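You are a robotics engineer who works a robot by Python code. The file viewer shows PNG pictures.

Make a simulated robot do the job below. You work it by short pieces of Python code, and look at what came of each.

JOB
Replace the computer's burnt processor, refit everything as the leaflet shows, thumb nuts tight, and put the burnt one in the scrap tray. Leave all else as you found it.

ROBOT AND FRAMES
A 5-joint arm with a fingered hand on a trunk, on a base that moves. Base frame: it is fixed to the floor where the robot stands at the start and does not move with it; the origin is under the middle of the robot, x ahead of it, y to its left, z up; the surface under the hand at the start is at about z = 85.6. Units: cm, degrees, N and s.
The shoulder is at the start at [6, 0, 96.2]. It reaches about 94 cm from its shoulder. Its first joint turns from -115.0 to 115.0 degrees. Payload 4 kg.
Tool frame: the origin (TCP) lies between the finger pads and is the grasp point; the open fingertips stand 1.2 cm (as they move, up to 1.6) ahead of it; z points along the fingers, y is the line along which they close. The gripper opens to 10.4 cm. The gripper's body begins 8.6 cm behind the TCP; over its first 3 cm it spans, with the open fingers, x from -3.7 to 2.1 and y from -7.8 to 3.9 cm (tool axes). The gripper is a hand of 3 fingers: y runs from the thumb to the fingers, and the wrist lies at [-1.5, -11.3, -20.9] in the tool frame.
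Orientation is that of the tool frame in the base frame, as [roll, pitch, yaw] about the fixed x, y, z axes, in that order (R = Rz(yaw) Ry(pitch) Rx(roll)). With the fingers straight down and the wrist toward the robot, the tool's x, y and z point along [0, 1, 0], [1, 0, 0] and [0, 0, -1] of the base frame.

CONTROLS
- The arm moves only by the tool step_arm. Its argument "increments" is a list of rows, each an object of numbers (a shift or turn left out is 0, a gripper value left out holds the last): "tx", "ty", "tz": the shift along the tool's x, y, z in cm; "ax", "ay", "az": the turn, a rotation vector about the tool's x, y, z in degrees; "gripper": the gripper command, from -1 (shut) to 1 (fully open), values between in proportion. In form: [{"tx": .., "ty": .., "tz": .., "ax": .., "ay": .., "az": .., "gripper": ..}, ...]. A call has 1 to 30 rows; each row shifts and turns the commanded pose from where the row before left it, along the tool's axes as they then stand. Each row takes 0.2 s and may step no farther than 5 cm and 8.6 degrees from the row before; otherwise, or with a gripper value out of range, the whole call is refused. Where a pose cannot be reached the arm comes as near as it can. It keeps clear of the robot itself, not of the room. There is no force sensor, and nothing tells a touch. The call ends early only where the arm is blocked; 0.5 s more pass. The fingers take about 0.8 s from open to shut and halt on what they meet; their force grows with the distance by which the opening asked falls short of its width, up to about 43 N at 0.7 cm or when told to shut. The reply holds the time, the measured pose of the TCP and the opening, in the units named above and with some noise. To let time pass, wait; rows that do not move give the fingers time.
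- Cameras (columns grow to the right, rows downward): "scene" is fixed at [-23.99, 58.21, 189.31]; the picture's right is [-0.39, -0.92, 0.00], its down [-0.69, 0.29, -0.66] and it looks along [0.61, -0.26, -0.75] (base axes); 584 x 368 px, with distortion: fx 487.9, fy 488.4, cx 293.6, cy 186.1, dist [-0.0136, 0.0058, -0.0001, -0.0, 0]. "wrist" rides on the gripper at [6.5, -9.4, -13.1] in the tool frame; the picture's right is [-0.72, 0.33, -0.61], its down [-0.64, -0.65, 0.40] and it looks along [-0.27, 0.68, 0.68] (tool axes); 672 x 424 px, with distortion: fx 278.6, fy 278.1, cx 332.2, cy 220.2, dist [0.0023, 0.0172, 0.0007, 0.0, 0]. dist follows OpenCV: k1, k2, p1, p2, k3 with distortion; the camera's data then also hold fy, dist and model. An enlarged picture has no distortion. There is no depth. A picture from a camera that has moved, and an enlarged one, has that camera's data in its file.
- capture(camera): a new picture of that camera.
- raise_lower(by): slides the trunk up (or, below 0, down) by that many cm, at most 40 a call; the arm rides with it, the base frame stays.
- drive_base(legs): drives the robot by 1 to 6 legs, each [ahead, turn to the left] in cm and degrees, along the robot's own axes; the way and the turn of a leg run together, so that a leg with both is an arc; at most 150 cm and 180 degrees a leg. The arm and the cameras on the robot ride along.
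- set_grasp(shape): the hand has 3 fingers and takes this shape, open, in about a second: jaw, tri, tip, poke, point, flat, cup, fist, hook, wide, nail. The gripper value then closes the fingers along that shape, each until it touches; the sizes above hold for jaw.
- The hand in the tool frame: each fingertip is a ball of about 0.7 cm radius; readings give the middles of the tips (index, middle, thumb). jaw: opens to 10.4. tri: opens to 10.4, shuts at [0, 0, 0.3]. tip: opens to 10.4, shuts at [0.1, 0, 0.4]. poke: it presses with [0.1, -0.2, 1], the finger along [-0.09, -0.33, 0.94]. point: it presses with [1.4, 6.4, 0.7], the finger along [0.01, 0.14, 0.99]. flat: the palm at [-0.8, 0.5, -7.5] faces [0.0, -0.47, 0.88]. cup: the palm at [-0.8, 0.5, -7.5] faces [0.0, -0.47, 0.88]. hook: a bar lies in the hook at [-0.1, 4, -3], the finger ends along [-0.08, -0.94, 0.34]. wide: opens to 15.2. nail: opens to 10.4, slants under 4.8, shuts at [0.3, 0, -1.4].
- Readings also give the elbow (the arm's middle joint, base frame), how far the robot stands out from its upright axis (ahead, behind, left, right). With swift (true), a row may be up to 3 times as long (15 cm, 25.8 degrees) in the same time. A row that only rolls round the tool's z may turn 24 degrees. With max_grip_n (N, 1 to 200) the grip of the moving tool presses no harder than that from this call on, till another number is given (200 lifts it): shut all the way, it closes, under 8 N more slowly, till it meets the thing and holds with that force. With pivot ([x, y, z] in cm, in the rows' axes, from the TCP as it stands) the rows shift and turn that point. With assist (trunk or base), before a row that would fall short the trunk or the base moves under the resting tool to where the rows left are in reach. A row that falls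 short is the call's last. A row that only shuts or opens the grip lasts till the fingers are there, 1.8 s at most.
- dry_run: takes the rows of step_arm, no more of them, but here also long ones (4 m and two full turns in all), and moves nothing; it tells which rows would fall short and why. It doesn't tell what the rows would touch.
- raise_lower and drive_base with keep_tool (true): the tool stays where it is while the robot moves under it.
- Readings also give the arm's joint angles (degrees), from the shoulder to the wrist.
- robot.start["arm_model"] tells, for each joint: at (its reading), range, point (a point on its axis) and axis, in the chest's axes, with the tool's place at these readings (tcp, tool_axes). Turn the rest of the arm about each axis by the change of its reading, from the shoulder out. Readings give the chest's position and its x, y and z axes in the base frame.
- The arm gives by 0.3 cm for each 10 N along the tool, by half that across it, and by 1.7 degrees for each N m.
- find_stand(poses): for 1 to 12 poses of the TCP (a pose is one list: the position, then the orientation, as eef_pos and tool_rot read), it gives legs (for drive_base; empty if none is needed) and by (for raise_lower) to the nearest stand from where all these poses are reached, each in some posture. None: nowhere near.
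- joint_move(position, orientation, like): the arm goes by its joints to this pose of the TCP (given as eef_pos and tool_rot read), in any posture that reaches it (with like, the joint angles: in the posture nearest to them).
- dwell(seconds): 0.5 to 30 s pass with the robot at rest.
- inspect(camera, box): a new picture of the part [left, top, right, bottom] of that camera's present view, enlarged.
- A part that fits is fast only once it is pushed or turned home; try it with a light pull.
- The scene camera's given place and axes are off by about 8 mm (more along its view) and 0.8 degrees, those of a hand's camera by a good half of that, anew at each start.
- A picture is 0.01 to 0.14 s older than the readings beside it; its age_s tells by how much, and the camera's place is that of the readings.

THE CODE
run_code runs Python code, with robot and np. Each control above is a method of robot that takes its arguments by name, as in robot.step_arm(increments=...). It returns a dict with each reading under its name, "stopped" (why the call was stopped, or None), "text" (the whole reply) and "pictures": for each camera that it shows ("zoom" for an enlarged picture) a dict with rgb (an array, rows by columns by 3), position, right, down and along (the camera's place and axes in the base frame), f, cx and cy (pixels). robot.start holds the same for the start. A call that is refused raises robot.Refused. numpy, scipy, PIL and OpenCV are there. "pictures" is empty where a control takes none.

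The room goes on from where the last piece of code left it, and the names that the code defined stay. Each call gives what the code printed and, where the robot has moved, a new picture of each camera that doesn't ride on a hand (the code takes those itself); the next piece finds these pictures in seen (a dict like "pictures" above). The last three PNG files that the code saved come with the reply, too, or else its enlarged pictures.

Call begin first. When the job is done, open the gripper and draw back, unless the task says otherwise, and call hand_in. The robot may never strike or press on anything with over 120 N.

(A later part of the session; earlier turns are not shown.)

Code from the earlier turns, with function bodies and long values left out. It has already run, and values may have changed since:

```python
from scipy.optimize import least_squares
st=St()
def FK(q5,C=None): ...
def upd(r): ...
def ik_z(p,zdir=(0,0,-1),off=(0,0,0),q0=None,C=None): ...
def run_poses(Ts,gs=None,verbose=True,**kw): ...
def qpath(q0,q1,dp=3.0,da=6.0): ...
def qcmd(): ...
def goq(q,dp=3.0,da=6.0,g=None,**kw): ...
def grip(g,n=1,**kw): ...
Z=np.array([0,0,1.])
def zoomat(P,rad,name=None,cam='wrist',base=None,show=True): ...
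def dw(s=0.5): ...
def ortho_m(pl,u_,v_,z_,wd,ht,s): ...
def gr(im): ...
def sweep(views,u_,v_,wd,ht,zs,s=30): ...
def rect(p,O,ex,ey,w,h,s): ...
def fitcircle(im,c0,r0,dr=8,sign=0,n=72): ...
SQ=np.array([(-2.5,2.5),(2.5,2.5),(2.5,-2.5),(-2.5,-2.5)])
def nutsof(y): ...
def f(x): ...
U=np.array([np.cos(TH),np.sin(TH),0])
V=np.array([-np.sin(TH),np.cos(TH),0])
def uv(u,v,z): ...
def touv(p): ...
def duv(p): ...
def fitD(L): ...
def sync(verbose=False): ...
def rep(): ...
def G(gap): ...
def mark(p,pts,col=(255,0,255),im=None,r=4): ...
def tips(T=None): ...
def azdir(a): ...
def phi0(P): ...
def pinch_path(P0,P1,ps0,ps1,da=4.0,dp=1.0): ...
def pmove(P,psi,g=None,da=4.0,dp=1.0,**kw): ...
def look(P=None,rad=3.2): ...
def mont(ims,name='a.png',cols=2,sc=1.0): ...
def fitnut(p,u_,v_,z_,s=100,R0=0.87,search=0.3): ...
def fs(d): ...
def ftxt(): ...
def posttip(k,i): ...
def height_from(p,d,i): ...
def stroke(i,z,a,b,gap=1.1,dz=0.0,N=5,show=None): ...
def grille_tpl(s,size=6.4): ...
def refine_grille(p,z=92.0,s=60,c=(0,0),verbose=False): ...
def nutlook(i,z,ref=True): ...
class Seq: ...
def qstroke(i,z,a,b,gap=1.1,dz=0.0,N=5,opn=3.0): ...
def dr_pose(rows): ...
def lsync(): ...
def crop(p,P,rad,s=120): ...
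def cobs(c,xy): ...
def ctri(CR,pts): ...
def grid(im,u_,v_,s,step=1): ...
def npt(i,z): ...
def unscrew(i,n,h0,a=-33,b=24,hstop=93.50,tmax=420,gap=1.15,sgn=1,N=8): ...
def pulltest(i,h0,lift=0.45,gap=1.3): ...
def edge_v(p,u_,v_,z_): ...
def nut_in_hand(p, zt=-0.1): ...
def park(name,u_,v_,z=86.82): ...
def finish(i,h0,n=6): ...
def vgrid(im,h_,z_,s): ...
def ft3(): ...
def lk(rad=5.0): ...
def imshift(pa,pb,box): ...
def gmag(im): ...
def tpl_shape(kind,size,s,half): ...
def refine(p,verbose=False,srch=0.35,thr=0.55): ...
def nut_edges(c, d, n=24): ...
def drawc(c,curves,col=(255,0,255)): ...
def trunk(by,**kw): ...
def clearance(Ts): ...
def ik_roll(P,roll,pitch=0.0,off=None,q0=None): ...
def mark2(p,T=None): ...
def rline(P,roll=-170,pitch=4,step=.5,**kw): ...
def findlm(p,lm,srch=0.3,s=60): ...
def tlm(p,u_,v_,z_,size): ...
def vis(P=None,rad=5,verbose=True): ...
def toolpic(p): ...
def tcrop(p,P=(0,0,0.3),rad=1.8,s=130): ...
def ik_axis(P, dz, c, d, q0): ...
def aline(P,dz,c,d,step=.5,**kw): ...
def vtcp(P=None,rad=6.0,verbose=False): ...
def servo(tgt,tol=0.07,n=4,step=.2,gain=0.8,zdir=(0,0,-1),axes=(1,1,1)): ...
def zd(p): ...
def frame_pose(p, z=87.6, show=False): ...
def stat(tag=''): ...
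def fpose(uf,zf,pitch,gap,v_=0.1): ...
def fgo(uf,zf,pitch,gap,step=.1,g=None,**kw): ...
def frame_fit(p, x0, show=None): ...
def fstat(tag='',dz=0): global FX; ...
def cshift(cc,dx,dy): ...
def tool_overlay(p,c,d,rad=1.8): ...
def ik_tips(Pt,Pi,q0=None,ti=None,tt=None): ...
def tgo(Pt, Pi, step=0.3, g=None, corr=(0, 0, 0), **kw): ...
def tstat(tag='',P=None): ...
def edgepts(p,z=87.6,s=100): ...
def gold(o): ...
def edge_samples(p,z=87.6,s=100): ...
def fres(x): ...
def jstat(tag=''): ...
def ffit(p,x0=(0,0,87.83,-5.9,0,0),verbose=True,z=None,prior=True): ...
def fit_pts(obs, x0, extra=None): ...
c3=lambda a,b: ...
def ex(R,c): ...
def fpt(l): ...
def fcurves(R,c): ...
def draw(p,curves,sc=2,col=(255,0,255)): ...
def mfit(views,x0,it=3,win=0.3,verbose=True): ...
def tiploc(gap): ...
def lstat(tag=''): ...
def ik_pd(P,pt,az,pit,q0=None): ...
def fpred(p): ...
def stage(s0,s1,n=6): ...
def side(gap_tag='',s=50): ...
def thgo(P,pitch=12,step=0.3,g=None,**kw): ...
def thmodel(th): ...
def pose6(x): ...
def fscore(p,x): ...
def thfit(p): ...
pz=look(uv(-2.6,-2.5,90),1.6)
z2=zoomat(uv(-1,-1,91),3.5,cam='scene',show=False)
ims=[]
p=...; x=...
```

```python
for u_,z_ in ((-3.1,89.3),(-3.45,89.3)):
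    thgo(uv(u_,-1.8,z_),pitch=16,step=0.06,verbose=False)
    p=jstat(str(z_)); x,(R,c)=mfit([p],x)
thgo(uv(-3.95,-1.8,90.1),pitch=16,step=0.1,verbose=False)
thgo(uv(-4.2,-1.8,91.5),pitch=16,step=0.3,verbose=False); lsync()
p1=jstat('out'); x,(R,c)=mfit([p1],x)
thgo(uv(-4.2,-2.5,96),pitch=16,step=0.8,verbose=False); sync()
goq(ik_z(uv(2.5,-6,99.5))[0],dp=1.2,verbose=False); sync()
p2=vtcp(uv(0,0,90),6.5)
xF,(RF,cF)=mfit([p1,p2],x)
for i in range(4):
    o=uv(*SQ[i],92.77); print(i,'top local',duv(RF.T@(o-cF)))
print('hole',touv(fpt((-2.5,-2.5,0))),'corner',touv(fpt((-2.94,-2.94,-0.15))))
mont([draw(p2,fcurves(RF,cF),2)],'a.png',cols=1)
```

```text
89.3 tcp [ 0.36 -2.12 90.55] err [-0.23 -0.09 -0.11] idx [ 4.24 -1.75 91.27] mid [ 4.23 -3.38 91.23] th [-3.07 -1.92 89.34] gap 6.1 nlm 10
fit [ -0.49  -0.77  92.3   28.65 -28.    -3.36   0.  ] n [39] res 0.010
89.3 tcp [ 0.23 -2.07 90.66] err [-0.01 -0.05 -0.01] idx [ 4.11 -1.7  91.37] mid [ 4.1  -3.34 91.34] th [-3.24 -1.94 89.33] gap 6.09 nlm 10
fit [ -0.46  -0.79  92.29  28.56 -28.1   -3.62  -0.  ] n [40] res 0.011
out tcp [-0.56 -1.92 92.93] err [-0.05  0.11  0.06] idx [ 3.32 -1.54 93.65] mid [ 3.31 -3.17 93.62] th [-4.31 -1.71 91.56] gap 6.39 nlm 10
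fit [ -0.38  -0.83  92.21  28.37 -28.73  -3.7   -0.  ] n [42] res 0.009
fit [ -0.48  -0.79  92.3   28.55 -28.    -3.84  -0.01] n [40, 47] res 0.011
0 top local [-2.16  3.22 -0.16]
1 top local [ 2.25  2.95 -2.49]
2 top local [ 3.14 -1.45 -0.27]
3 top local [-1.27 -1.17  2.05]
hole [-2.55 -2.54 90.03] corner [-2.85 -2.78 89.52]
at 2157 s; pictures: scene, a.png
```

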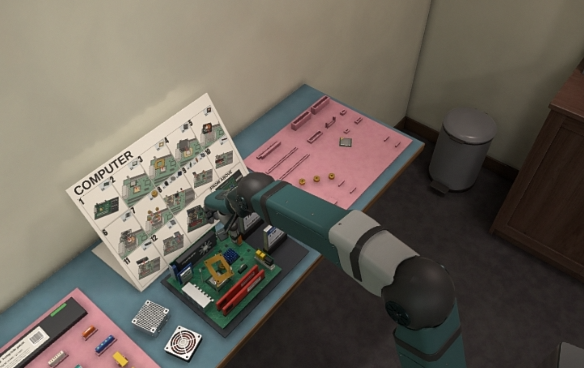

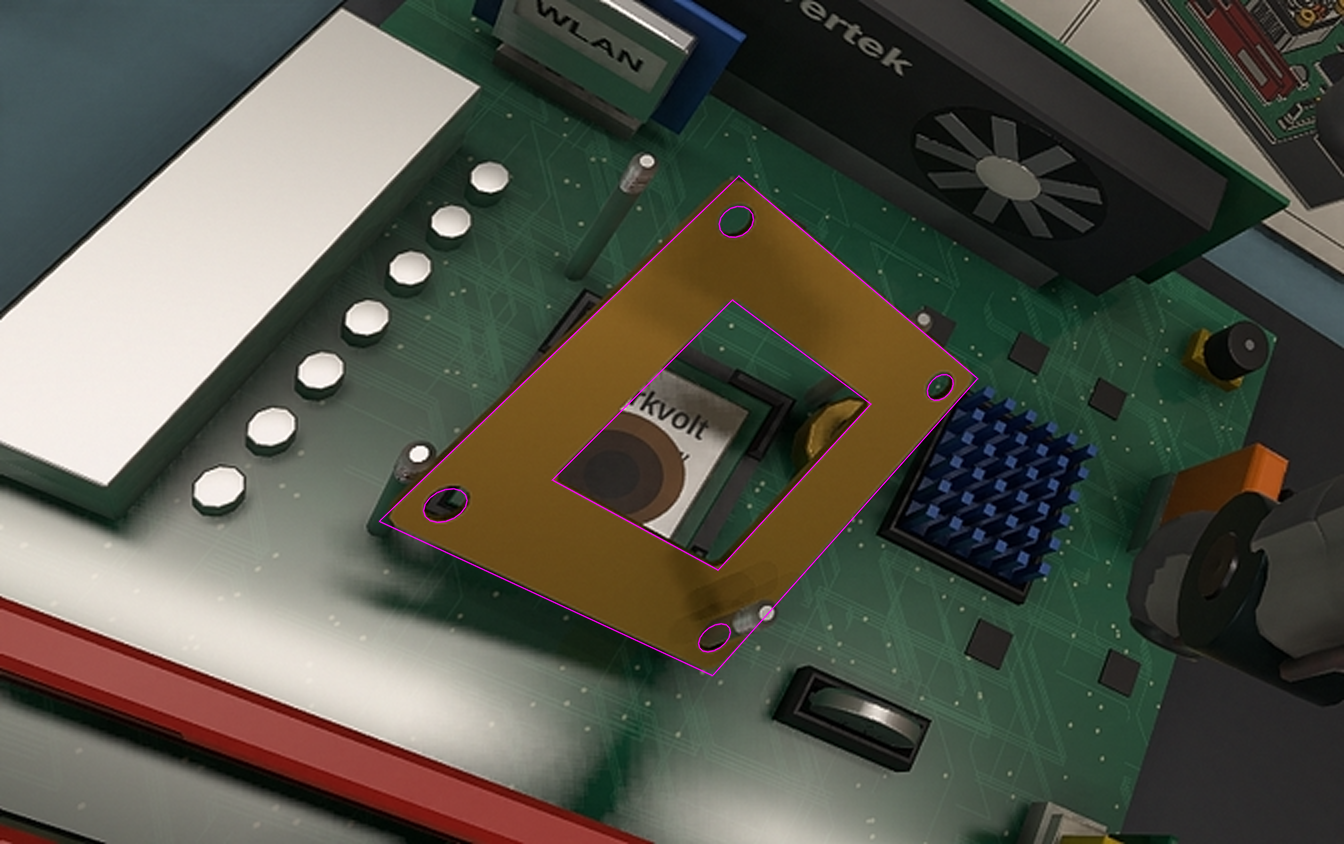

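```python
goq(ik_z(uv(-5,-3,103))[0],dp=1.5,verbose=False); sync()
r=robot.set_grasp(shape='nail'); upd(r); st.g=1.0
grip(G(7.3),5,verbose=False)
NT=[]
for g_ in (6.9,6.5,6.15,5.8,5.45,5.1,4.75,4.4,4.0,3.5,3.0,2.5,2.0):
    grip(G(g_),1,verbose=False); a=ft3(); dw(1.0); print(g_,a,'|',ft3()); NT.append((g_,np.array(st.r['fingertips'])))
for g_ in (3,4,5,5.8,6.15,6.5):
    grip(G(g_),1,verbose=False); a=ft3(); dw(1.0); print(g_,a,'|',ft3()); NT.append((g_,np.array(st.r['fingertips'])))
```

```text
6.9 gap 6.94 [ 0.09  4.17  0.2  -0.87 -0.39 -4.68 -0.11 -4.19  0.1 ] | gap 6.93 [ 0.11  4.14  0.11 -0.87 -0.39 -4.68 -0.11 -4.29  0.1 ]
6.5 gap 6.63 [-0.02  3.7   0.06 -0.97 -0.35 -4.86 -0.02 -4.04 -0.03] | gap 6.49 [-0.07  3.86 -0.09 -0.9  -0.34 -4.67  0.   -4.06 -0.18]
6.15 gap 6.49 [ 0.01  3.34 -0.2  -0.9  -0.22 -4.83  0.06 -3.4  -0.16] | gap 6.05 [ 0.03  3.69 -0.35 -0.94 -0.41 -4.78  0.12 -3.63 -0.53]
5.8 gap 6.06 [ 0.    3.22 -0.47 -0.92 -0.41 -4.92  0.06 -3.27 -0.62] | gap 5.74 [ 0.    3.63 -0.66 -0.91 -0.37 -4.71  0.04 -3.7  -0.75]
5.45 gap 5.65 [-0.06  3.02 -0.76 -0.91 -0.37 -4.86 -0.04 -3.16 -0.81] | gap 5.44 [ 0.08  3.48 -0.92 -0.93 -0.39 -4.7  -0.02 -3.48 -1.02]
5.1 gap 5.35 [ 0.12  2.93 -0.99 -0.93 -0.37 -4.89 -0.02 -2.98 -1.03] | gap 5.07 [-0.02  3.17 -1.19 -0.89 -0.39 -4.7  -0.09 -3.3  -1.29]
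4.75 gap 4.43 [ 0.04  2.74 -1.35 -0.91 -0.43 -4.94  0.16 -2.83 -1.39] | gap 4.68 [ 0.09  3.09 -1.38 -0.96 -0.44 -4.71  0.04 -3.08 -1.58]
4.4 gap 4.37 [ 0.2   2.85 -1.43 -0.96 -0.44 -4.71  0.06 -2.98 -1.49] | gap 4.37 [ 0.2   2.85 -1.43 -0.96 -0.44 -4.71  0.06 -2.98 -1.49]
4.0 gap 4.02 [ 0.09  2.65 -1.47 -0.87 -0.44 -4.71  0.16 -2.77 -1.52] | gap 4.07 [ 0.11  2.7  -1.4  -0.91 -0.35 -4.61  0.08 -2.82 -1.49]
3.5 gap 3.41 [ 0.2   2.44 -1.38 -0.91 -0.35 -4.61  0.07 -2.48 -1.52] | gap 3.48 [ 0.19  2.48 -1.37 -0.91 -0.35 -4.61  0.07 -2.48 -1.52]
3.0 gap 2.92 [ 0.23  2.05 -1.56 -0.86 -0.39 -4.78  0.29 -2.27 -1.4 ] | gap 3.04 [ 0.22  2.19 -1.43 -0.92 -0.32 -4.76  0.18 -2.3  -1.55]
2.5 gap 2.54 [ 0.2   2.03 -1.44 -0.89 -0.37 -4.77  0.29 -2.01 -1.49] | gap 2.46 [ 0.2   2.03 -1.44 -0.87 -0.36 -4.64  0.3  -2.11 -1.41]
2.0 gap 1.94 [ 0.21  1.67 -1.52 -0.91 -0.46 -4.91  0.37 -1.68 -1.52] | gap 2.00 [ 0.17  1.79 -1.38 -0.86 -0.45 -4.72  0.26 -1.81 -1.51]
3 gap 2.85 [ 0.19  2.18 -1.42 -0.86 -0.45 -4.72  0.15 -2.33 -1.47] | gap 2.94 [ 0.19  2.18 -1.42 -0.86 -0.45 -4.72  0.15 -2.33 -1.47]
4 gap 3.87 [ 0.02  2.67 -1.29 -0.86 -0.45 -4.72  0.16 -2.73 -1.49] | gap 3.87 [ 0.02  2.67 -1.29 -0.86 -0.45 -4.72  0.16 -2.73 -1.49]
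5 gap 5.00 [ 0.03  3.17 -1.13 -0.86 -0.45 -4.72  0.2  -3.29 -1.23] | gap 4.98 [ 0.03  3.17 -1.13 -0.86 -0.45 -4.72  0.2  -3.29 -1.23]
5.8 gap 5.75 [-0.01  3.57 -0.67 -0.86 -0.45 -4.72  0.   -3.7  -0.81] | gap 5.79 [-0.01  3.57 -0.67 -0.86 -0.45 -4.72 -0.05 -3.67 -0.6 ]
6.15 gap 6.09 [ 0.01  3.73 -0.35 -0.86 -0.45 -4.72  0.01 -3.95 -0.57] | gap 6.16 [ 0.01  3.73 -0.35 -0.86 -0.45 -4.72  0.   -3.73 -0.43]
6.5 gap 6.44 [ 0.    3.97 -0.01 -0.86 -0.45 -4.72  0.01 -4.01 -0.2 ] | gap 6.51 [ 0.    3.97 -0.01 -0.86 -0.45 -4.72  0.01 -4.01 -0.2 ]
at 2195 s; pictures: scene
```

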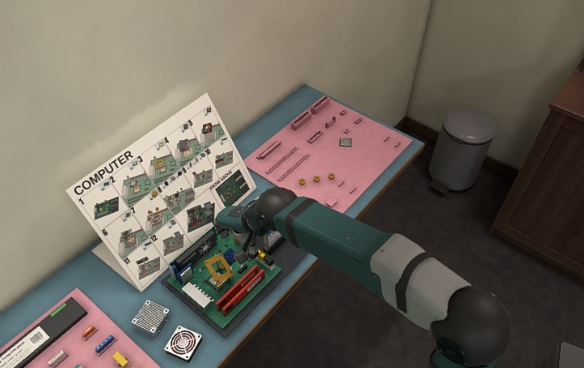

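```python
grip(G(5.45),1,verbose=False); dw(1.2); print(ft3())
DEL=np.radians(8)
def ik_yd(P,pt,d,q0=None):
    def res(q):
        T=FK(q); return np.r_[(T@np.r_[pt,1])[:3]-P,10*(T[:3,1]-d)]
    return least_squares(res,qcmd() if q0 is None else q0).x
yd=RF@(U*np.cos(DEL)-V*np.sin(DEL)); Pc=fpt((0,0.15,0))
def nq(zt,corr=(0,0,0),q0=None): return ik_yd(Pc+U*corr[0]+V*corr[1]+Z*corr[2],(0.05,-0.03,zt),yd,q0)
q=nq(-0.85,q0=(16,8,129,-21,20)); T=FK(q)
print(q,[duv(T[:3,i]) for i in range(3)],touv(T[:3,3]),'normal in tool',T[:3,:3].T@(RF@Z))
for nm,pt in [('th',(0.05,-3.5,-1.0)),('thK',(0.05,-5.3,-2.5)),('idx',(0.05,3.48,-0.92)),('midDIP',(-1,-0.3,-3.1))]: print(nm,touv((T@np.r_[pt,1])[:3]))
print([np.round((np.linalg.inv(T)@np.r_[uv(*s,92.77),1])[:3],2) for s in SQ])
q4=nq(4.0,q0=q); Ts=qpath(qcmd(),q4,dp=1.0,da=4)
print([np.round(touv((t@np.array([0,-3.5,-1,1]))[:3]),1) for t in Ts[::2]],[np.round(touv((t@np.array([0,3.5,-1,1]))[:3]),1) for t in Ts[::2]])
```

```text
gap 5.48 [ 0.03  3.4  -0.92 -0.86 -0.45 -4.72  0.03 -3.55 -1.02]
[ 17.14  10.07 127.28 -18.17  19.6 ] [array([0.2 , 0.94, 0.29]), array([ 0.88, -0.3 ,  0.36]), array([ 0.43,  0.19, -0.88])] [-0.11 -0.55 91.62] normal in tool [-0.28 -0.   -0.96]
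th [-3.62  0.35 91.25]
thK [-5.85  0.61 91.92]
idx [ 2.57 -1.72 93.71]
midDIP [-1.9  -1.98 93.96]
[array([ 2.73, -2.6 , -1.47]), array([3.71, 1.81, 0.67]), array([-0.97,  3.31, -0.26]), array([-1.95, -1.11, -2.4 ])]
[array([ -7.9,  -2.6, 103.1]), array([ -7. ,  -2.2, 101.3]), array([-6.3, -1.9, 99.7]), array([-5.9, -1.5, 98.3]), array([-5.6, -1.1, 97.1]), array([-5.6, -0.7, 96. ])] [array([ -1. ,  -3.2, 103.3]), array([ -0.1,  -3.1, 102. ]), array([  0.5,  -3. , 100.9]), array([ 0.8, -2.9, 99.9]), array([ 0.9, -2.8, 99.1]), array([ 0.7, -2.7, 98.4])]
at 2197 s; pictures: scene
```

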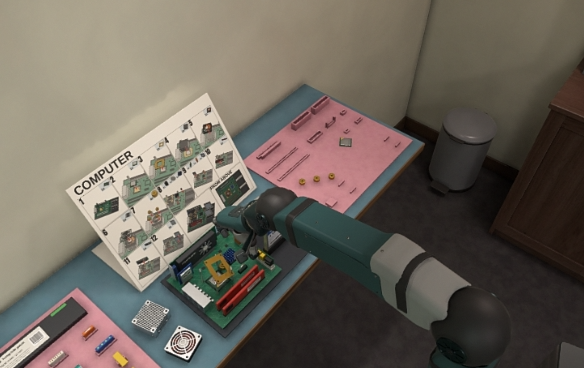

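```python
DEL=np.radians(10); yd=RF@(U*np.cos(DEL)-V*np.sin(DEL)); Pc=fpt((0,0.45,0))
def ngo(zt,corr=(0,0,0),step=0.3,g=None,**kw):
    Ts=qpath(qcmd(),nq(zt,corr),dp=step,da=3)
    run_poses(Ts,None if g is None else [g]*len(Ts),verbose=False,**kw)
def nstat(tag='',fit=True):
    p=vtcp(uv(-0.3,0,90.5),6.5); t=tips(p['Tv']); L=lambda X:duv(RF.T@(X-cF))
    print(tag,'err',duv(p['Tv'][:3,3]-st.Tc[:3,3]),'idx',L(t[0]),'th',L(t[2]),ft3(),'nlm',p['nlm'])
    return p
Ts=qpath(qcmd(),nq(4.0,q0=q),dp=1.0,da=4); run_poses(Ts,verbose=False); sync()
ngo(1.5,step=0.6); lsync(); ngo(0.1,step=0.3)
p=nstat('0.1'); x,_=mfit([p],xF)
mont([draw(p,fcurves(RF,cF),2)],'a.png',cols=1)
```

```text
0.1 err [ 0.04  0.   -0.03] idx [3.44 0.09 0.94] th [-3.4   1.32  1.05] gap 5.48 [ 0.03  3.4  -0.92 -0.86 -0.45 -4.72  0.03 -3.55 -1.02] nlm 9
fit [ -0.45  -0.79  92.27  28.22 -28.22  -3.52  -0.  ] n [34] res 0.013
at 2203 s; pictures: scene, a.png
```

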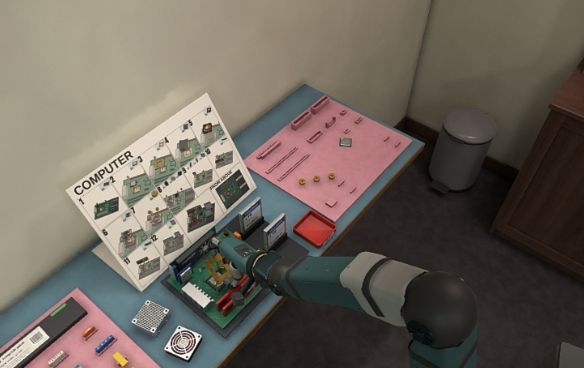

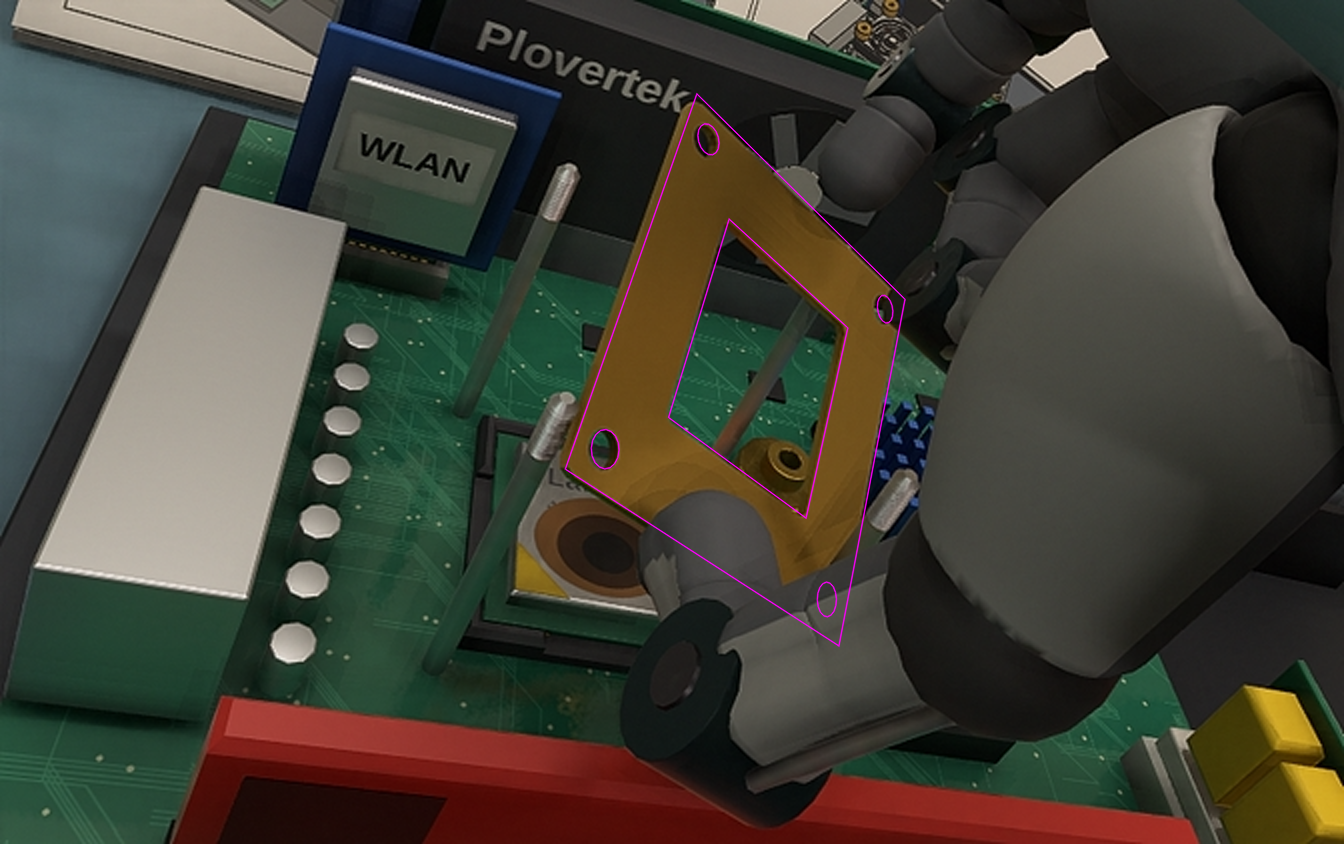

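```python
ims=[]
for zt in (-0.25,-0.5,-0.75):
    ngo(zt,step=0.1); p=nstat(str(zt)); x,_=mfit([p],xF); ims.append(draw(p,fcurves(RF,cF),1))
mont(ims[-2:],'a.png',cols=2)
```

```text
-0.25 err [ 0.07 -0.07 -0.04] idx [ 3.46 -0.07  0.62] th [-3.38  1.16  0.73] gap 5.48 [ 0.03  3.4  -0.92 -0.86 -0.45 -4.72  0.03 -3.55 -1.02] nlm 10
fit [ -0.41  -0.81  92.22  28.45 -28.65  -3.65  -0.  ] n [32] res 0.013
-0.5 err [0.04 0.   0.04] idx [ 3.45 -0.04  0.41] th [-3.39  1.19  0.53] gap 5.47 [ 0.03  3.4  -0.92 -0.86 -0.45 -4.72  0.03 -3.55 -1.02] nlm 9
fit [ -0.32  -0.86  92.15  27.9  -29.08  -4.1    0.  ] n [37] res 0.012
-0.75 err [-0.04  0.01  0.15] idx [ 3.47 -0.02  0.26] th [-3.43  1.19  0.41] gap 5.43 [ 0.07  3.46 -0.9  -0.86 -0.45 -4.72  0.03 -3.55 -1.02] nlm 9
fit [ -0.22  -0.91  92.06  28.13 -29.64  -4.02  -0.  ] n [34] res 0.009
at 2206 s; pictures: scene, a.png
```

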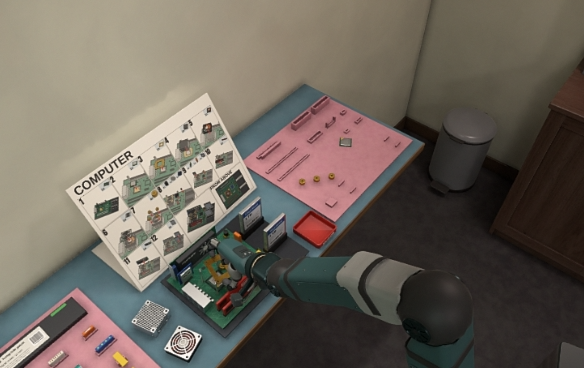

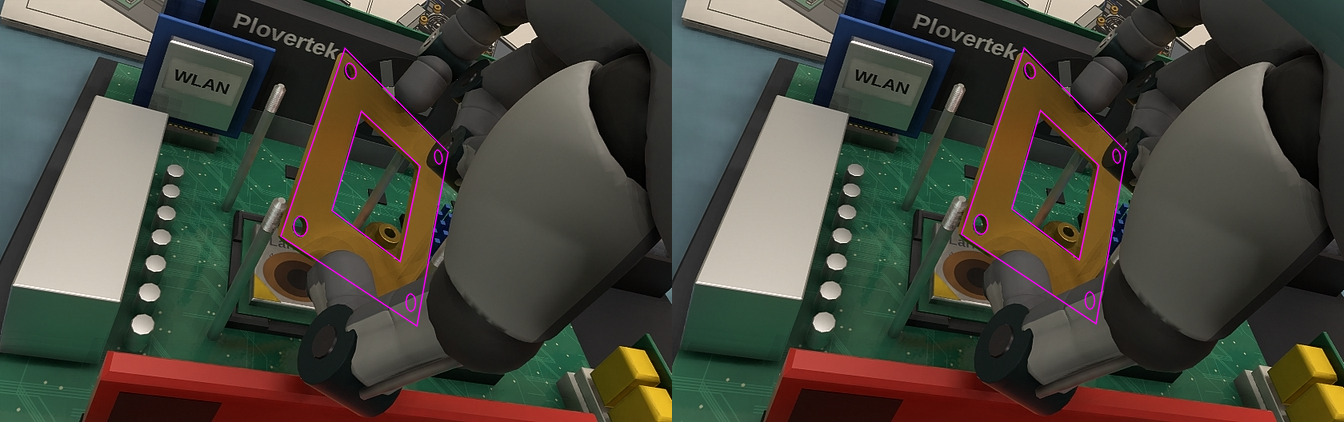

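```python
ims=[]
ngo(-0.85,step=0.05,g=G(5.05),max_grip_n=15); dw(1.0)
p=nstat('5.05'); x,_=mfit([p],xF); ims.append(draw(p,fcurves(RF,cF),1))
ngo(-0.98,step=0.05,g=G(4.5)); dw(1.0)
p=nstat('4.5'); x,_=mfit([p],xF); ims.append(draw(p,fcurves(RF,cF),1))
mont(ims[-2:],'a.png',cols=2)
```

```text
5.05 err [-0.1   0.08  0.28] idx [3.37 0.04 0.27] th [-3.32  1.14  0.45] gap 5.41 [-0.01  3.37 -0.9  -0.92 -0.42 -5.2  -0.1  -3.41 -1.03] nlm 9
fit [ -0.38  -0.81  92.2   28.41 -28.9   -3.72   0.  ] n [32] res 0.012
4.5 err [-0.16  0.04  0.37] idx [3.36 0.02 0.27] th [-3.33  1.11  0.44] gap 5.41 [-0.01  3.37 -0.9  -0.92 -0.42 -5.2  -0.1  -3.41 -1.03] nlm 9
fit [ -0.31  -0.86  92.13  28.16 -29.23  -3.89  -0.  ] n [35] res 0.009
at 2210 s; pictures: scene, a.png
```

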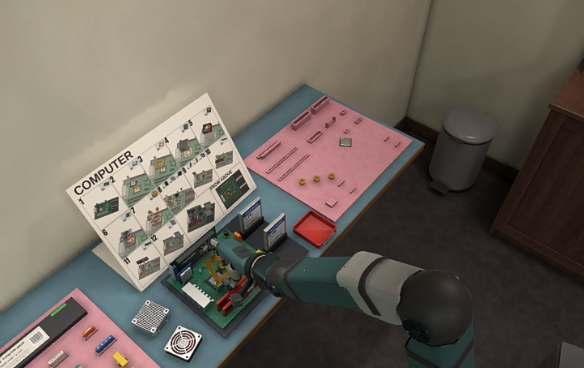

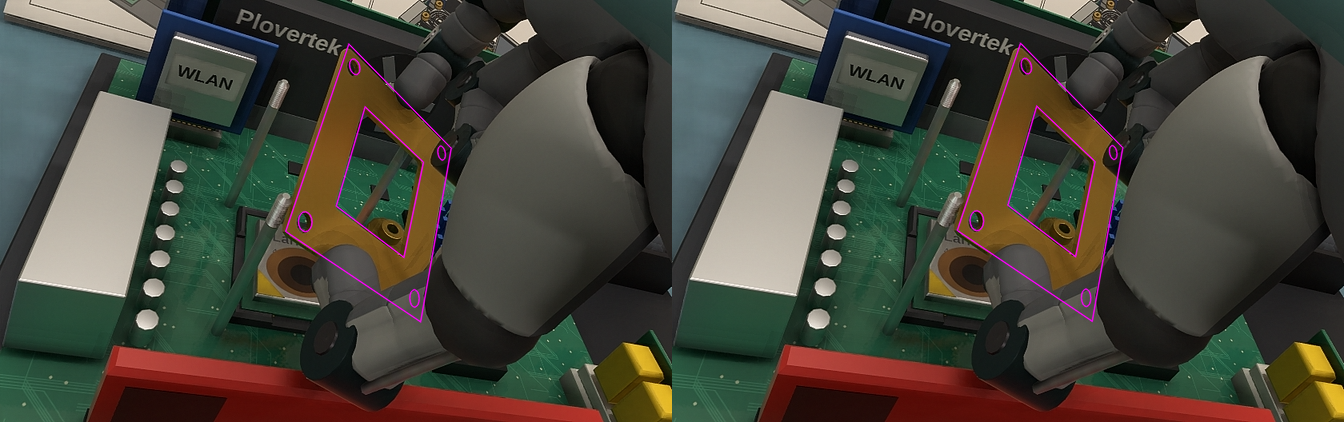

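```python
ims=[]
for zt,N in ((-0.8,22),(-0.7,22)):
    ngo(zt,step=0.05,g=G(4.5),max_grip_n=N); dw(1.0)
    p=nstat(str(zt)); x,_=mfit([p],xF); ims.append(draw(p,fcurves(RF,cF),1))
    if st.r['finger_gap']<4.9: break
mont(ims[-2:],'a.png',cols=2)
```

```text
-0.8 err [-0.09  0.05  0.24] idx [3.36 0.   0.3 ] th [-3.33  1.11  0.48] gap 5.42 [-0.01  3.37 -0.9  -0.92 -0.42 -5.2  -0.1  -3.41 -1.03] nlm 9
fit [ -0.24  -0.9   92.09  28.03 -29.66  -4.     0.  ] n [37] res 0.011
-0.7 err [-0.09  0.    0.16] idx [ 3.34 -0.05  0.36] th [-3.3   1.01  0.58] gap 5.40 [-0.01  3.37 -0.9  -0.95 -0.21 -5.63 -0.15 -3.35 -1.07] nlm 9
fit [ -0.49  -0.79  92.28  28.44 -28.7   -3.77  -0.  ] n [36] res 0.013
at 2213 s; pictures: scene, a.png
```

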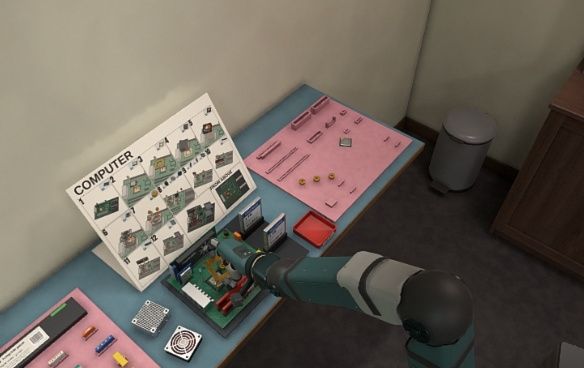

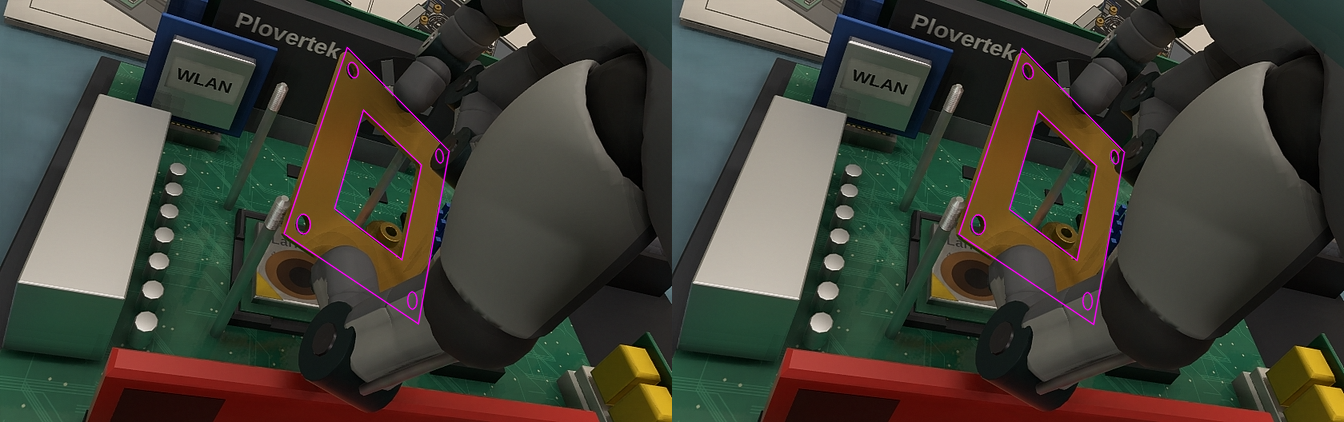

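```python
ims=[]
for zt in (-0.62,-0.54,-0.46):
    ngo(zt,step=0.04,g=G(4.5)); dw(1.0)
    p=nstat(str(zt)); x,_=mfit([p],xF); ims.append(draw(p,fcurves(RF,cF),1))
    if st.r['finger_gap']<5.1: break
mont(ims[-2:],'a.png',cols=2)
```

```text
-0.62 err [-0.08 -0.02  0.07] idx [ 3.4  -0.07  0.34] th [-3.26  1.1   0.48] gap 5.42 [ 0.04  3.44 -0.88 -0.89 -0.2  -5.79  0.01 -3.32 -1.  ] nlm 9
fit [ -0.31  -0.87  92.13  28.4  -29.8   -3.82  -0.  ] n [37] res 0.010
-0.54 err [-0.04 -0.15  0.04] idx [ 3.44 -0.17  0.44] th [-3.11  1.08  0.58] gap 5.42 [ 0.04  3.44 -0.88 -0.89 -0.2  -5.79  0.12 -3.23 -1.05] nlm 9
fit [ -0.37  -0.88  92.23  28.18 -29.83  -4.79   0.  ] n [38] res 0.011
-0.46 err [-0.03 -0.14 -0.01] idx [ 3.43 -0.16  0.48] th [-3.12  1.09  0.61] gap 5.43 [ 0.04  3.44 -0.88 -0.89 -0.2  -5.79  0.12 -3.23 -1.05] nlm 9
fit [ -0.47  -0.84  92.31  28.24 -29.59  -4.75   0.  ] n [36] res 0.016
at 2219 s; pictures: scene, a.png
```

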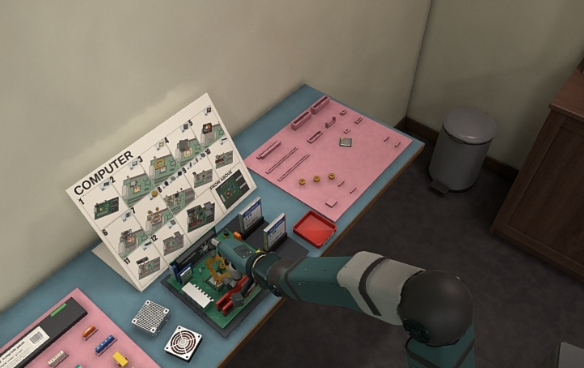

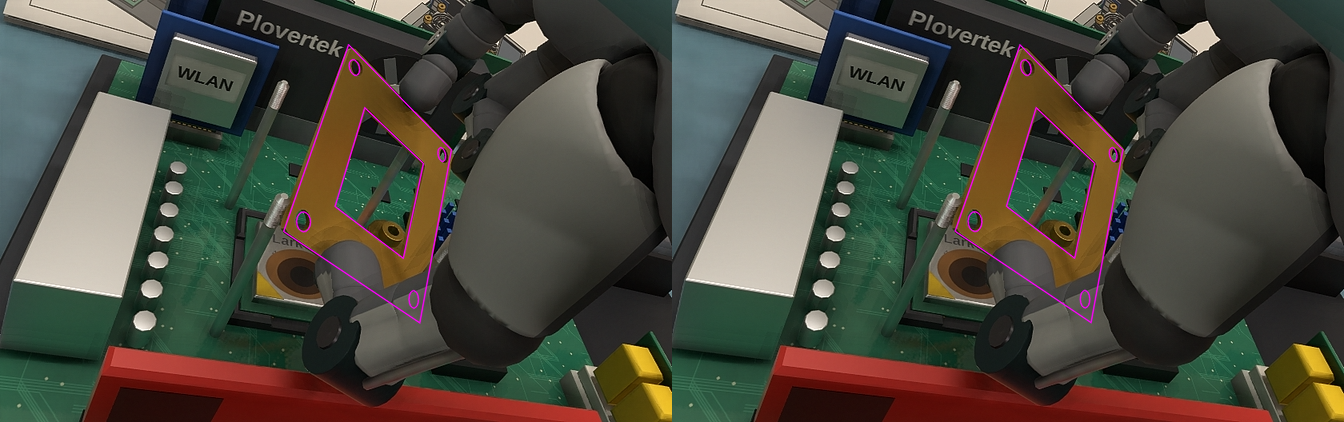

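```python
ims=[]
for zt in (-0.40,-0.34,-0.28,-0.2):
    ngo(zt,step=0.04,g=G(4.5)); dw(1.0)
    p=nstat(str(zt)); x,_=mfit([p],xF); ims.append(draw(p,fcurves(RF,cF),1))
    if st.r['finger_gap']<5.1: break
mont(ims[-2:],'a.png',cols=2)
```

```text
-0.4 err [ 0.   -0.11 -0.06] idx [ 3.43 -0.15  0.46] th [-3.12  1.1   0.6 ] gap 5.43 [ 0.04  3.44 -0.88 -0.89 -0.2  -5.79  0.12 -3.23 -1.05] nlm 9
fit [ -0.38  -0.88  92.23  28.19 -29.97  -4.87   0.  ] n [39] res 0.011
-0.34 err [ 0.06 -0.1  -0.13] idx [ 3.46 -0.17  0.44] th [-3.09  1.09  0.59] gap 5.43 [ 0.04  3.44 -0.88 -0.89 -0.2  -5.79  0.12 -3.23 -1.05] nlm 8
fit [ -0.34  -0.9   92.2   28.33 -30.23  -4.76  -0.  ] n [38] res 0.014
-0.28 err [ 0.07 -0.11 -0.14] idx [ 3.46 -0.16  0.49] th [-3.09  1.09  0.64] gap 5.46 [ 0.04  3.44 -0.88 -0.92 -0.29 -5.84  0.12 -3.23 -1.05] nlm 6
fit [ -0.37  -0.91  92.23  28.35 -30.52  -5.03   0.  ] n [35] res 0.010
-0.2 err [ 0.04 -0.05 -0.15] idx [ 3.43 -0.09  0.55] th [-3.22  1.05  0.65] gap 5.46 [ 0.04  3.44 -0.88 -0.92 -0.29 -5.84  0.01 -3.31 -0.97] nlm 9
fit [ -0.37  -0.9   92.23  28.23 -31.03  -4.88   0.  ] n [38] res 0.013
at 2225 s; pictures: scene, a.png
```

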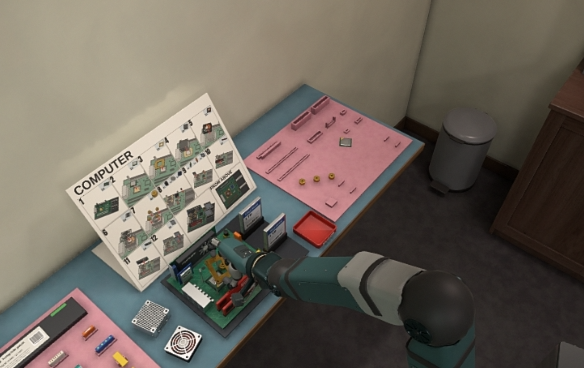

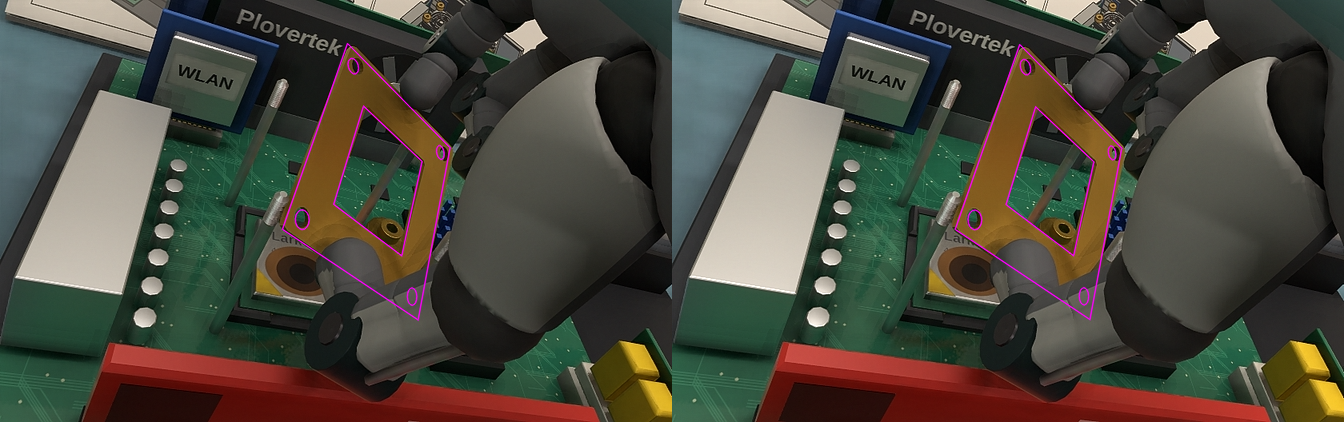

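```python
ngo(-0.47,step=0.05,g=G(4.5)); dw(0.6)
def fstate(tag='',x0=None,show=True):
    p=vtcp(uv(-0.3,0,90.5),6.5)
    x,(R,c)=mfit([p],xF if x0 is None else x0,verbose=False)
    # slide along the view ray so that hole 3 is on its post
    o=np.array(p['position']); h=c+R@(-2.5*U-2.5*V-0.075*Z); d=(h-o)/np.linalg.norm(h-o); e=duv(uv(-2.5,-2.5,0)-h)[:2]; dd=duv(d)[:2]
    c2=c+d*(e@dd)/(dd@dd); h2=c2+R@(-2.5*U-2.5*V-0.075*Z)
    print(tag,'err',duv(p['Tv'][:3,3]-st.Tc[:3,3]),'rot',x[3:],'hole',touv(h),touv(h2),'tip0',duv(R.T@(uv(-2.5,2.5,92.77)-c2)),'tip2',duv(R.T@(uv(2.5,-2.5,92.77)-c2)),'n_t',p['Tv'][:3,:3].T@(R@Z),'gap',st.r['finger_gap'])
    return p,x,R,c2,h2
p,x,R,c,h=fstate('neutral')
print(duv(R@U),duv(R@V),[duv(p['Tv'][:3,i]) for i in range(3)])
pz=look(tips()[0],1.5); pz2=look(tips()[2],1.6)
z2=zoomat(uv(-0.5,-0.5,92.3),4,cam='scene',show=False)
mont([pz['rgb'],pz2['rgb'],z2['rgb'],draw(p,fcurves(R,c),1)],'a.png',cols=2)
```

```text
neutral err [-0.08 -0.02  0.06] rot [ 28.15 -30.22  -4.76] hole [-2.37 -2.55 89.83] [-2.47 -2.47 89.96] tip0 [-2.21  3.2  -0.07] tip2 [ 3.1  -1.45 -0.44] n_t [-0.26 -0.04 -0.96] gap 5.46
[ 0.86 -0.2   0.46] [-0.05  0.88  0.47] [array([0.22, 0.92, 0.32]), array([ 0.88, -0.32,  0.34]), array([ 0.42,  0.21, -0.88])]
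at 2227 s; pictures: scene, a.png
```

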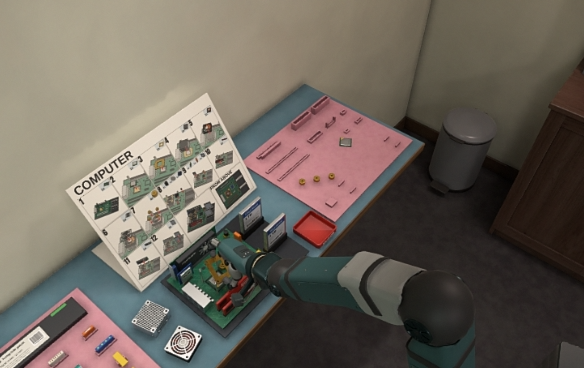

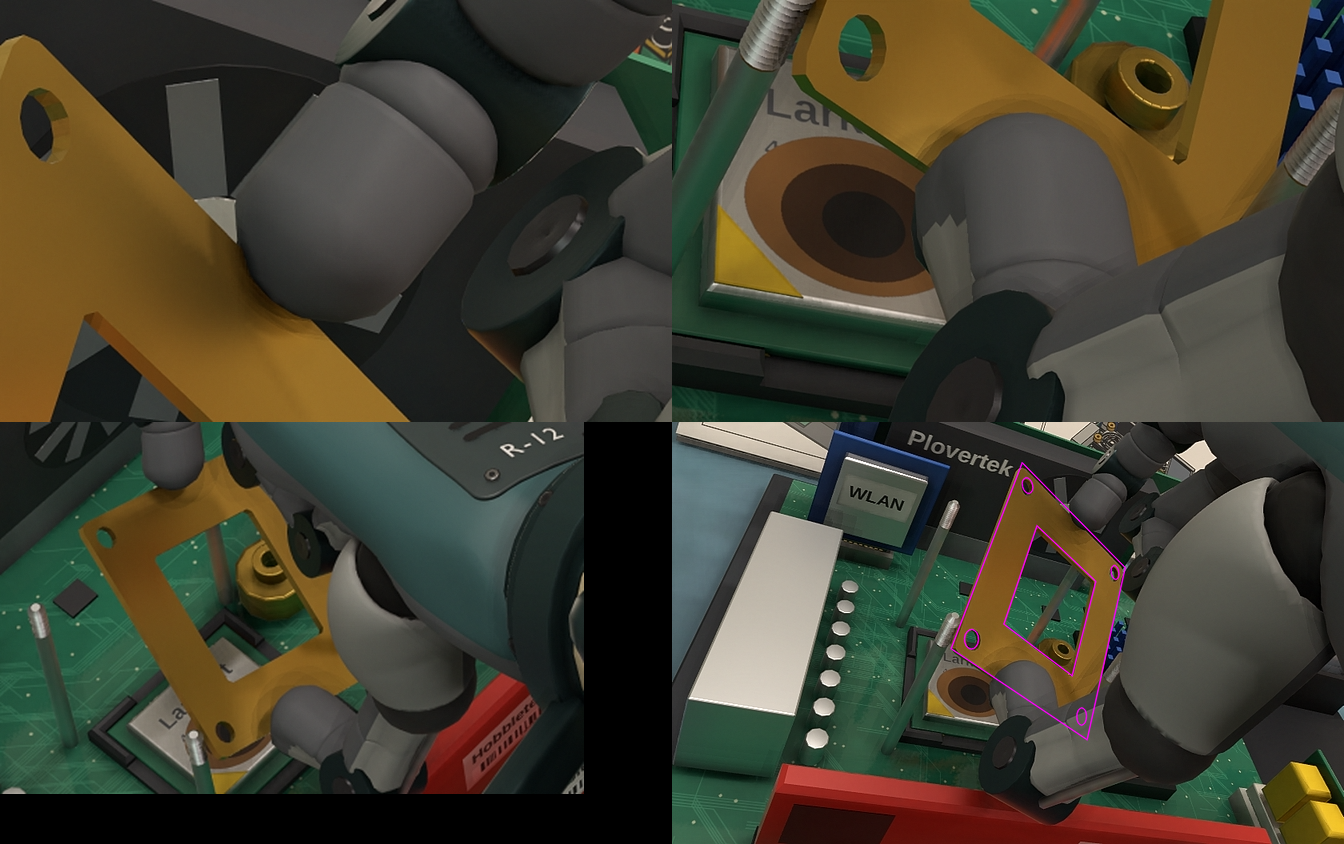

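```python
lsync()
HS=dict()
def hset(p,h):
    T0=st.Tc.copy(); HS['ht']=np.linalg.inv(p['Tv'])@np.r_[h,1]; HS['H0']=(T0@HS['ht'])[:3]
    y0=duv(T0[:3,1]); HS['az']=np.degrees(np.arctan2(y0[1],y0[0])); HS['pit']=np.degrees(np.arcsin(y0[2])); HS['cur']=np.zeros(5)
def hgo(du=0,dv=0,dz=0,daz=0,dpit=0,step=0.04,sang=0.5,dither=0):
    a=HS['cur']; b=np.array([du,dv,dz,daz,dpit],float)
    n=int(max(1,np.ceil(np.abs(b-a)[:3].max()/step),np.ceil(np.abs(b-a)[3:].max()/sang))); Ts=[]; q=qcmd()
    for k in range(1,n+1):
        s=a+(b-a)*k/n; dd=0 if k==n else dither*np.sin(k*np.pi/2)
        q=ik_pd(HS['H0']+U*(s[0]+dd)+V*s[1]+Z*s[2],HS['ht'],np.radians(HS['az']+s[3]),HS['pit']+s[4],q); Ts.append(FK(q))
    run_poses(Ts,verbose=False); HS['cur']=b
hset(p,h); print(HS)
hgo(-0.05,0,0.03,0,-2.5); p,x,R,c,h=fstate('pitch',x)
hgo(-0.05,0,0.18,0,-3.5); p,x,R,c,h=fstate('0.18',x)
hgo(-0.05,0,0.35,1,-4.5); p,x,R,c,h=fstate('0.35',x)
mont([draw(p,fcurves(R,c),1)],'a.png',cols=1)
```

```text
{'ht': array([-3.09, -1.93,  0.62,  1.  ]), 'H0': array([36.83, 47.12, 89.9 ]), 'az': np.float64(-20.52035984986837), 'pit': np.float64(20.157432541078077), 'cur': array([0., 0., 0., 0., 0.])}
pitch err [0.04 0.03 0.06] rot [ 27.92 -28.41  -4.73] hole [-2.31 -2.61 89.8 ] [-2.48 -2.47 90.01] tip0 [-2.27  3.18 -0.08] tip2 [ 3.09 -1.43 -0.31] n_t [-0.26 -0.05 -0.96] gap 5.46
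0.18 err [ 0.1  -0.11 -0.04] rot [ 27.73 -28.91  -6.22] hole [-2.21 -2.66 89.67] [-2.46 -2.45 90.01] tip0 [-2.4   3.17 -0.01] tip2 [ 3.04 -1.33 -0.36] n_t [-0.26 -0.07 -0.96] gap 5.44
0.35 err [ 0.15 -0.21 -0.11] rot [ 28.37 -28.49  -6.44] hole [-2.29 -2.6  89.74] [-2.46 -2.45 89.99] tip0 [-2.44  3.18 -0.04] tip2 [ 3.05 -1.28 -0.32] n_t [-0.28 -0.08 -0.96] gap 5.44
at 2231 s; pictures: scene, a.png
```

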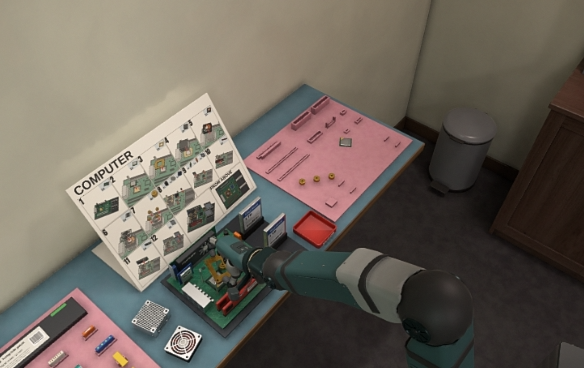

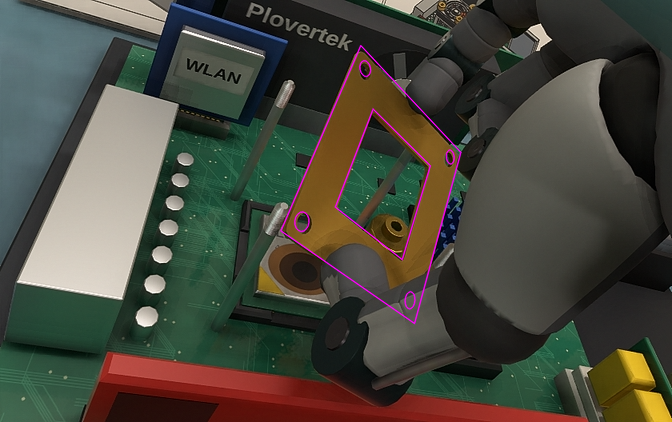

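```python
hgo(-0.1,0.05,0.55,2,-5.5,dither=0.06); p,x,R,c,h=fstate('0.55',x); print(ft3())
if h[2]>90.1 or duv(p['Tv'][:3,3]-st.Tc[:3,3])[2]>-0.25:
    hgo(-0.1,0.05,0.75,3,-6.5,dither=0.06); p,x,R,c,h=fstate('0.75',x); print(ft3())
mont([draw(p,fcurves(R,c),1)],'a.png',cols=1)
```

```text
0.55 err [-0.03 -0.07 -0.  ] rot [ 61.32 -23.02   9.79] hole [-15.77   4.71  98.67] [ -7.21   8.4  111.75] tip0 [ -5.44 -22.35  -3.91] tip2 [ -0.58 -26.36  -0.7 ] n_t [-0.76  0.16 -0.63] gap 4.46
gap 4.46 [ 0.08  2.96 -1.34 -0.88 -0.37 -4.68  0.13 -3.   -1.48]
0.75 err [ 0.03 -0.13  0.02] rot [ 61.32 -23.02   9.79] hole [-15.77   4.71  98.67] [ -6.81   8.28 112.1 ] tip0 [ -5.96 -22.44  -4.06] tip2 [ -1.1  -26.45  -0.85] n_t [-0.77  0.14 -0.63] gap 4.46
gap 4.46 [ 0.08  2.96 -1.34 -0.88 -0.37 -4.68  0.13 -3.   -1.48]
at 2234 s; pictures: scene, a.png
```

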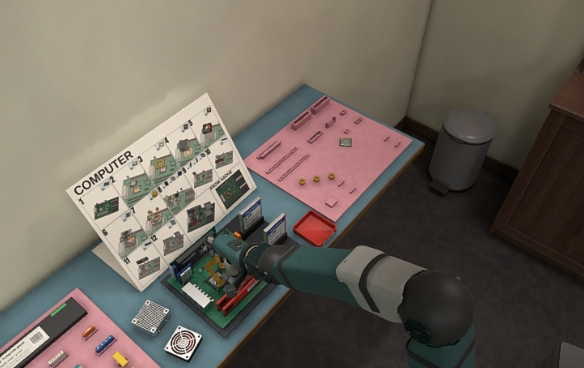

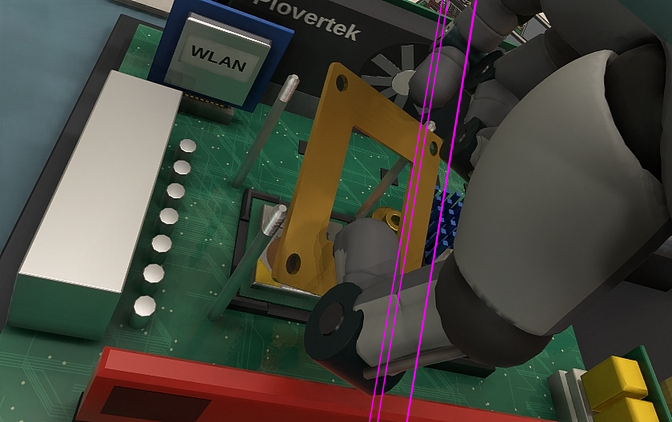

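```python
run_poses([st.Tc@np.array([[1,0,0,0],[0,1,0,0],[0,0,1,-k*0.5],[0,0,0,1.]]) for k in range(1,9)],verbose=False); sync()
p1=vtcp(uv(-0.3,0,90),6.5)
goq(ik_z(uv(2.5,-7,99.5))[0],dp=1.2,verbose=False); sync()
p2=vtcp(uv(0,0,90),6.5)
z2=zoomat(uv(-0.5,-0.5,90.5),5,cam='scene',show=False)
mont([draw(p1,[],2)],'a.png',cols=1); mont([draw(p2,[],2)],'b.png',cols=1); mont([z2['rgb']],'c.png',cols=1)
```

```text
at 2238 s; pictures: scene, a.png, b.png, c.png
```

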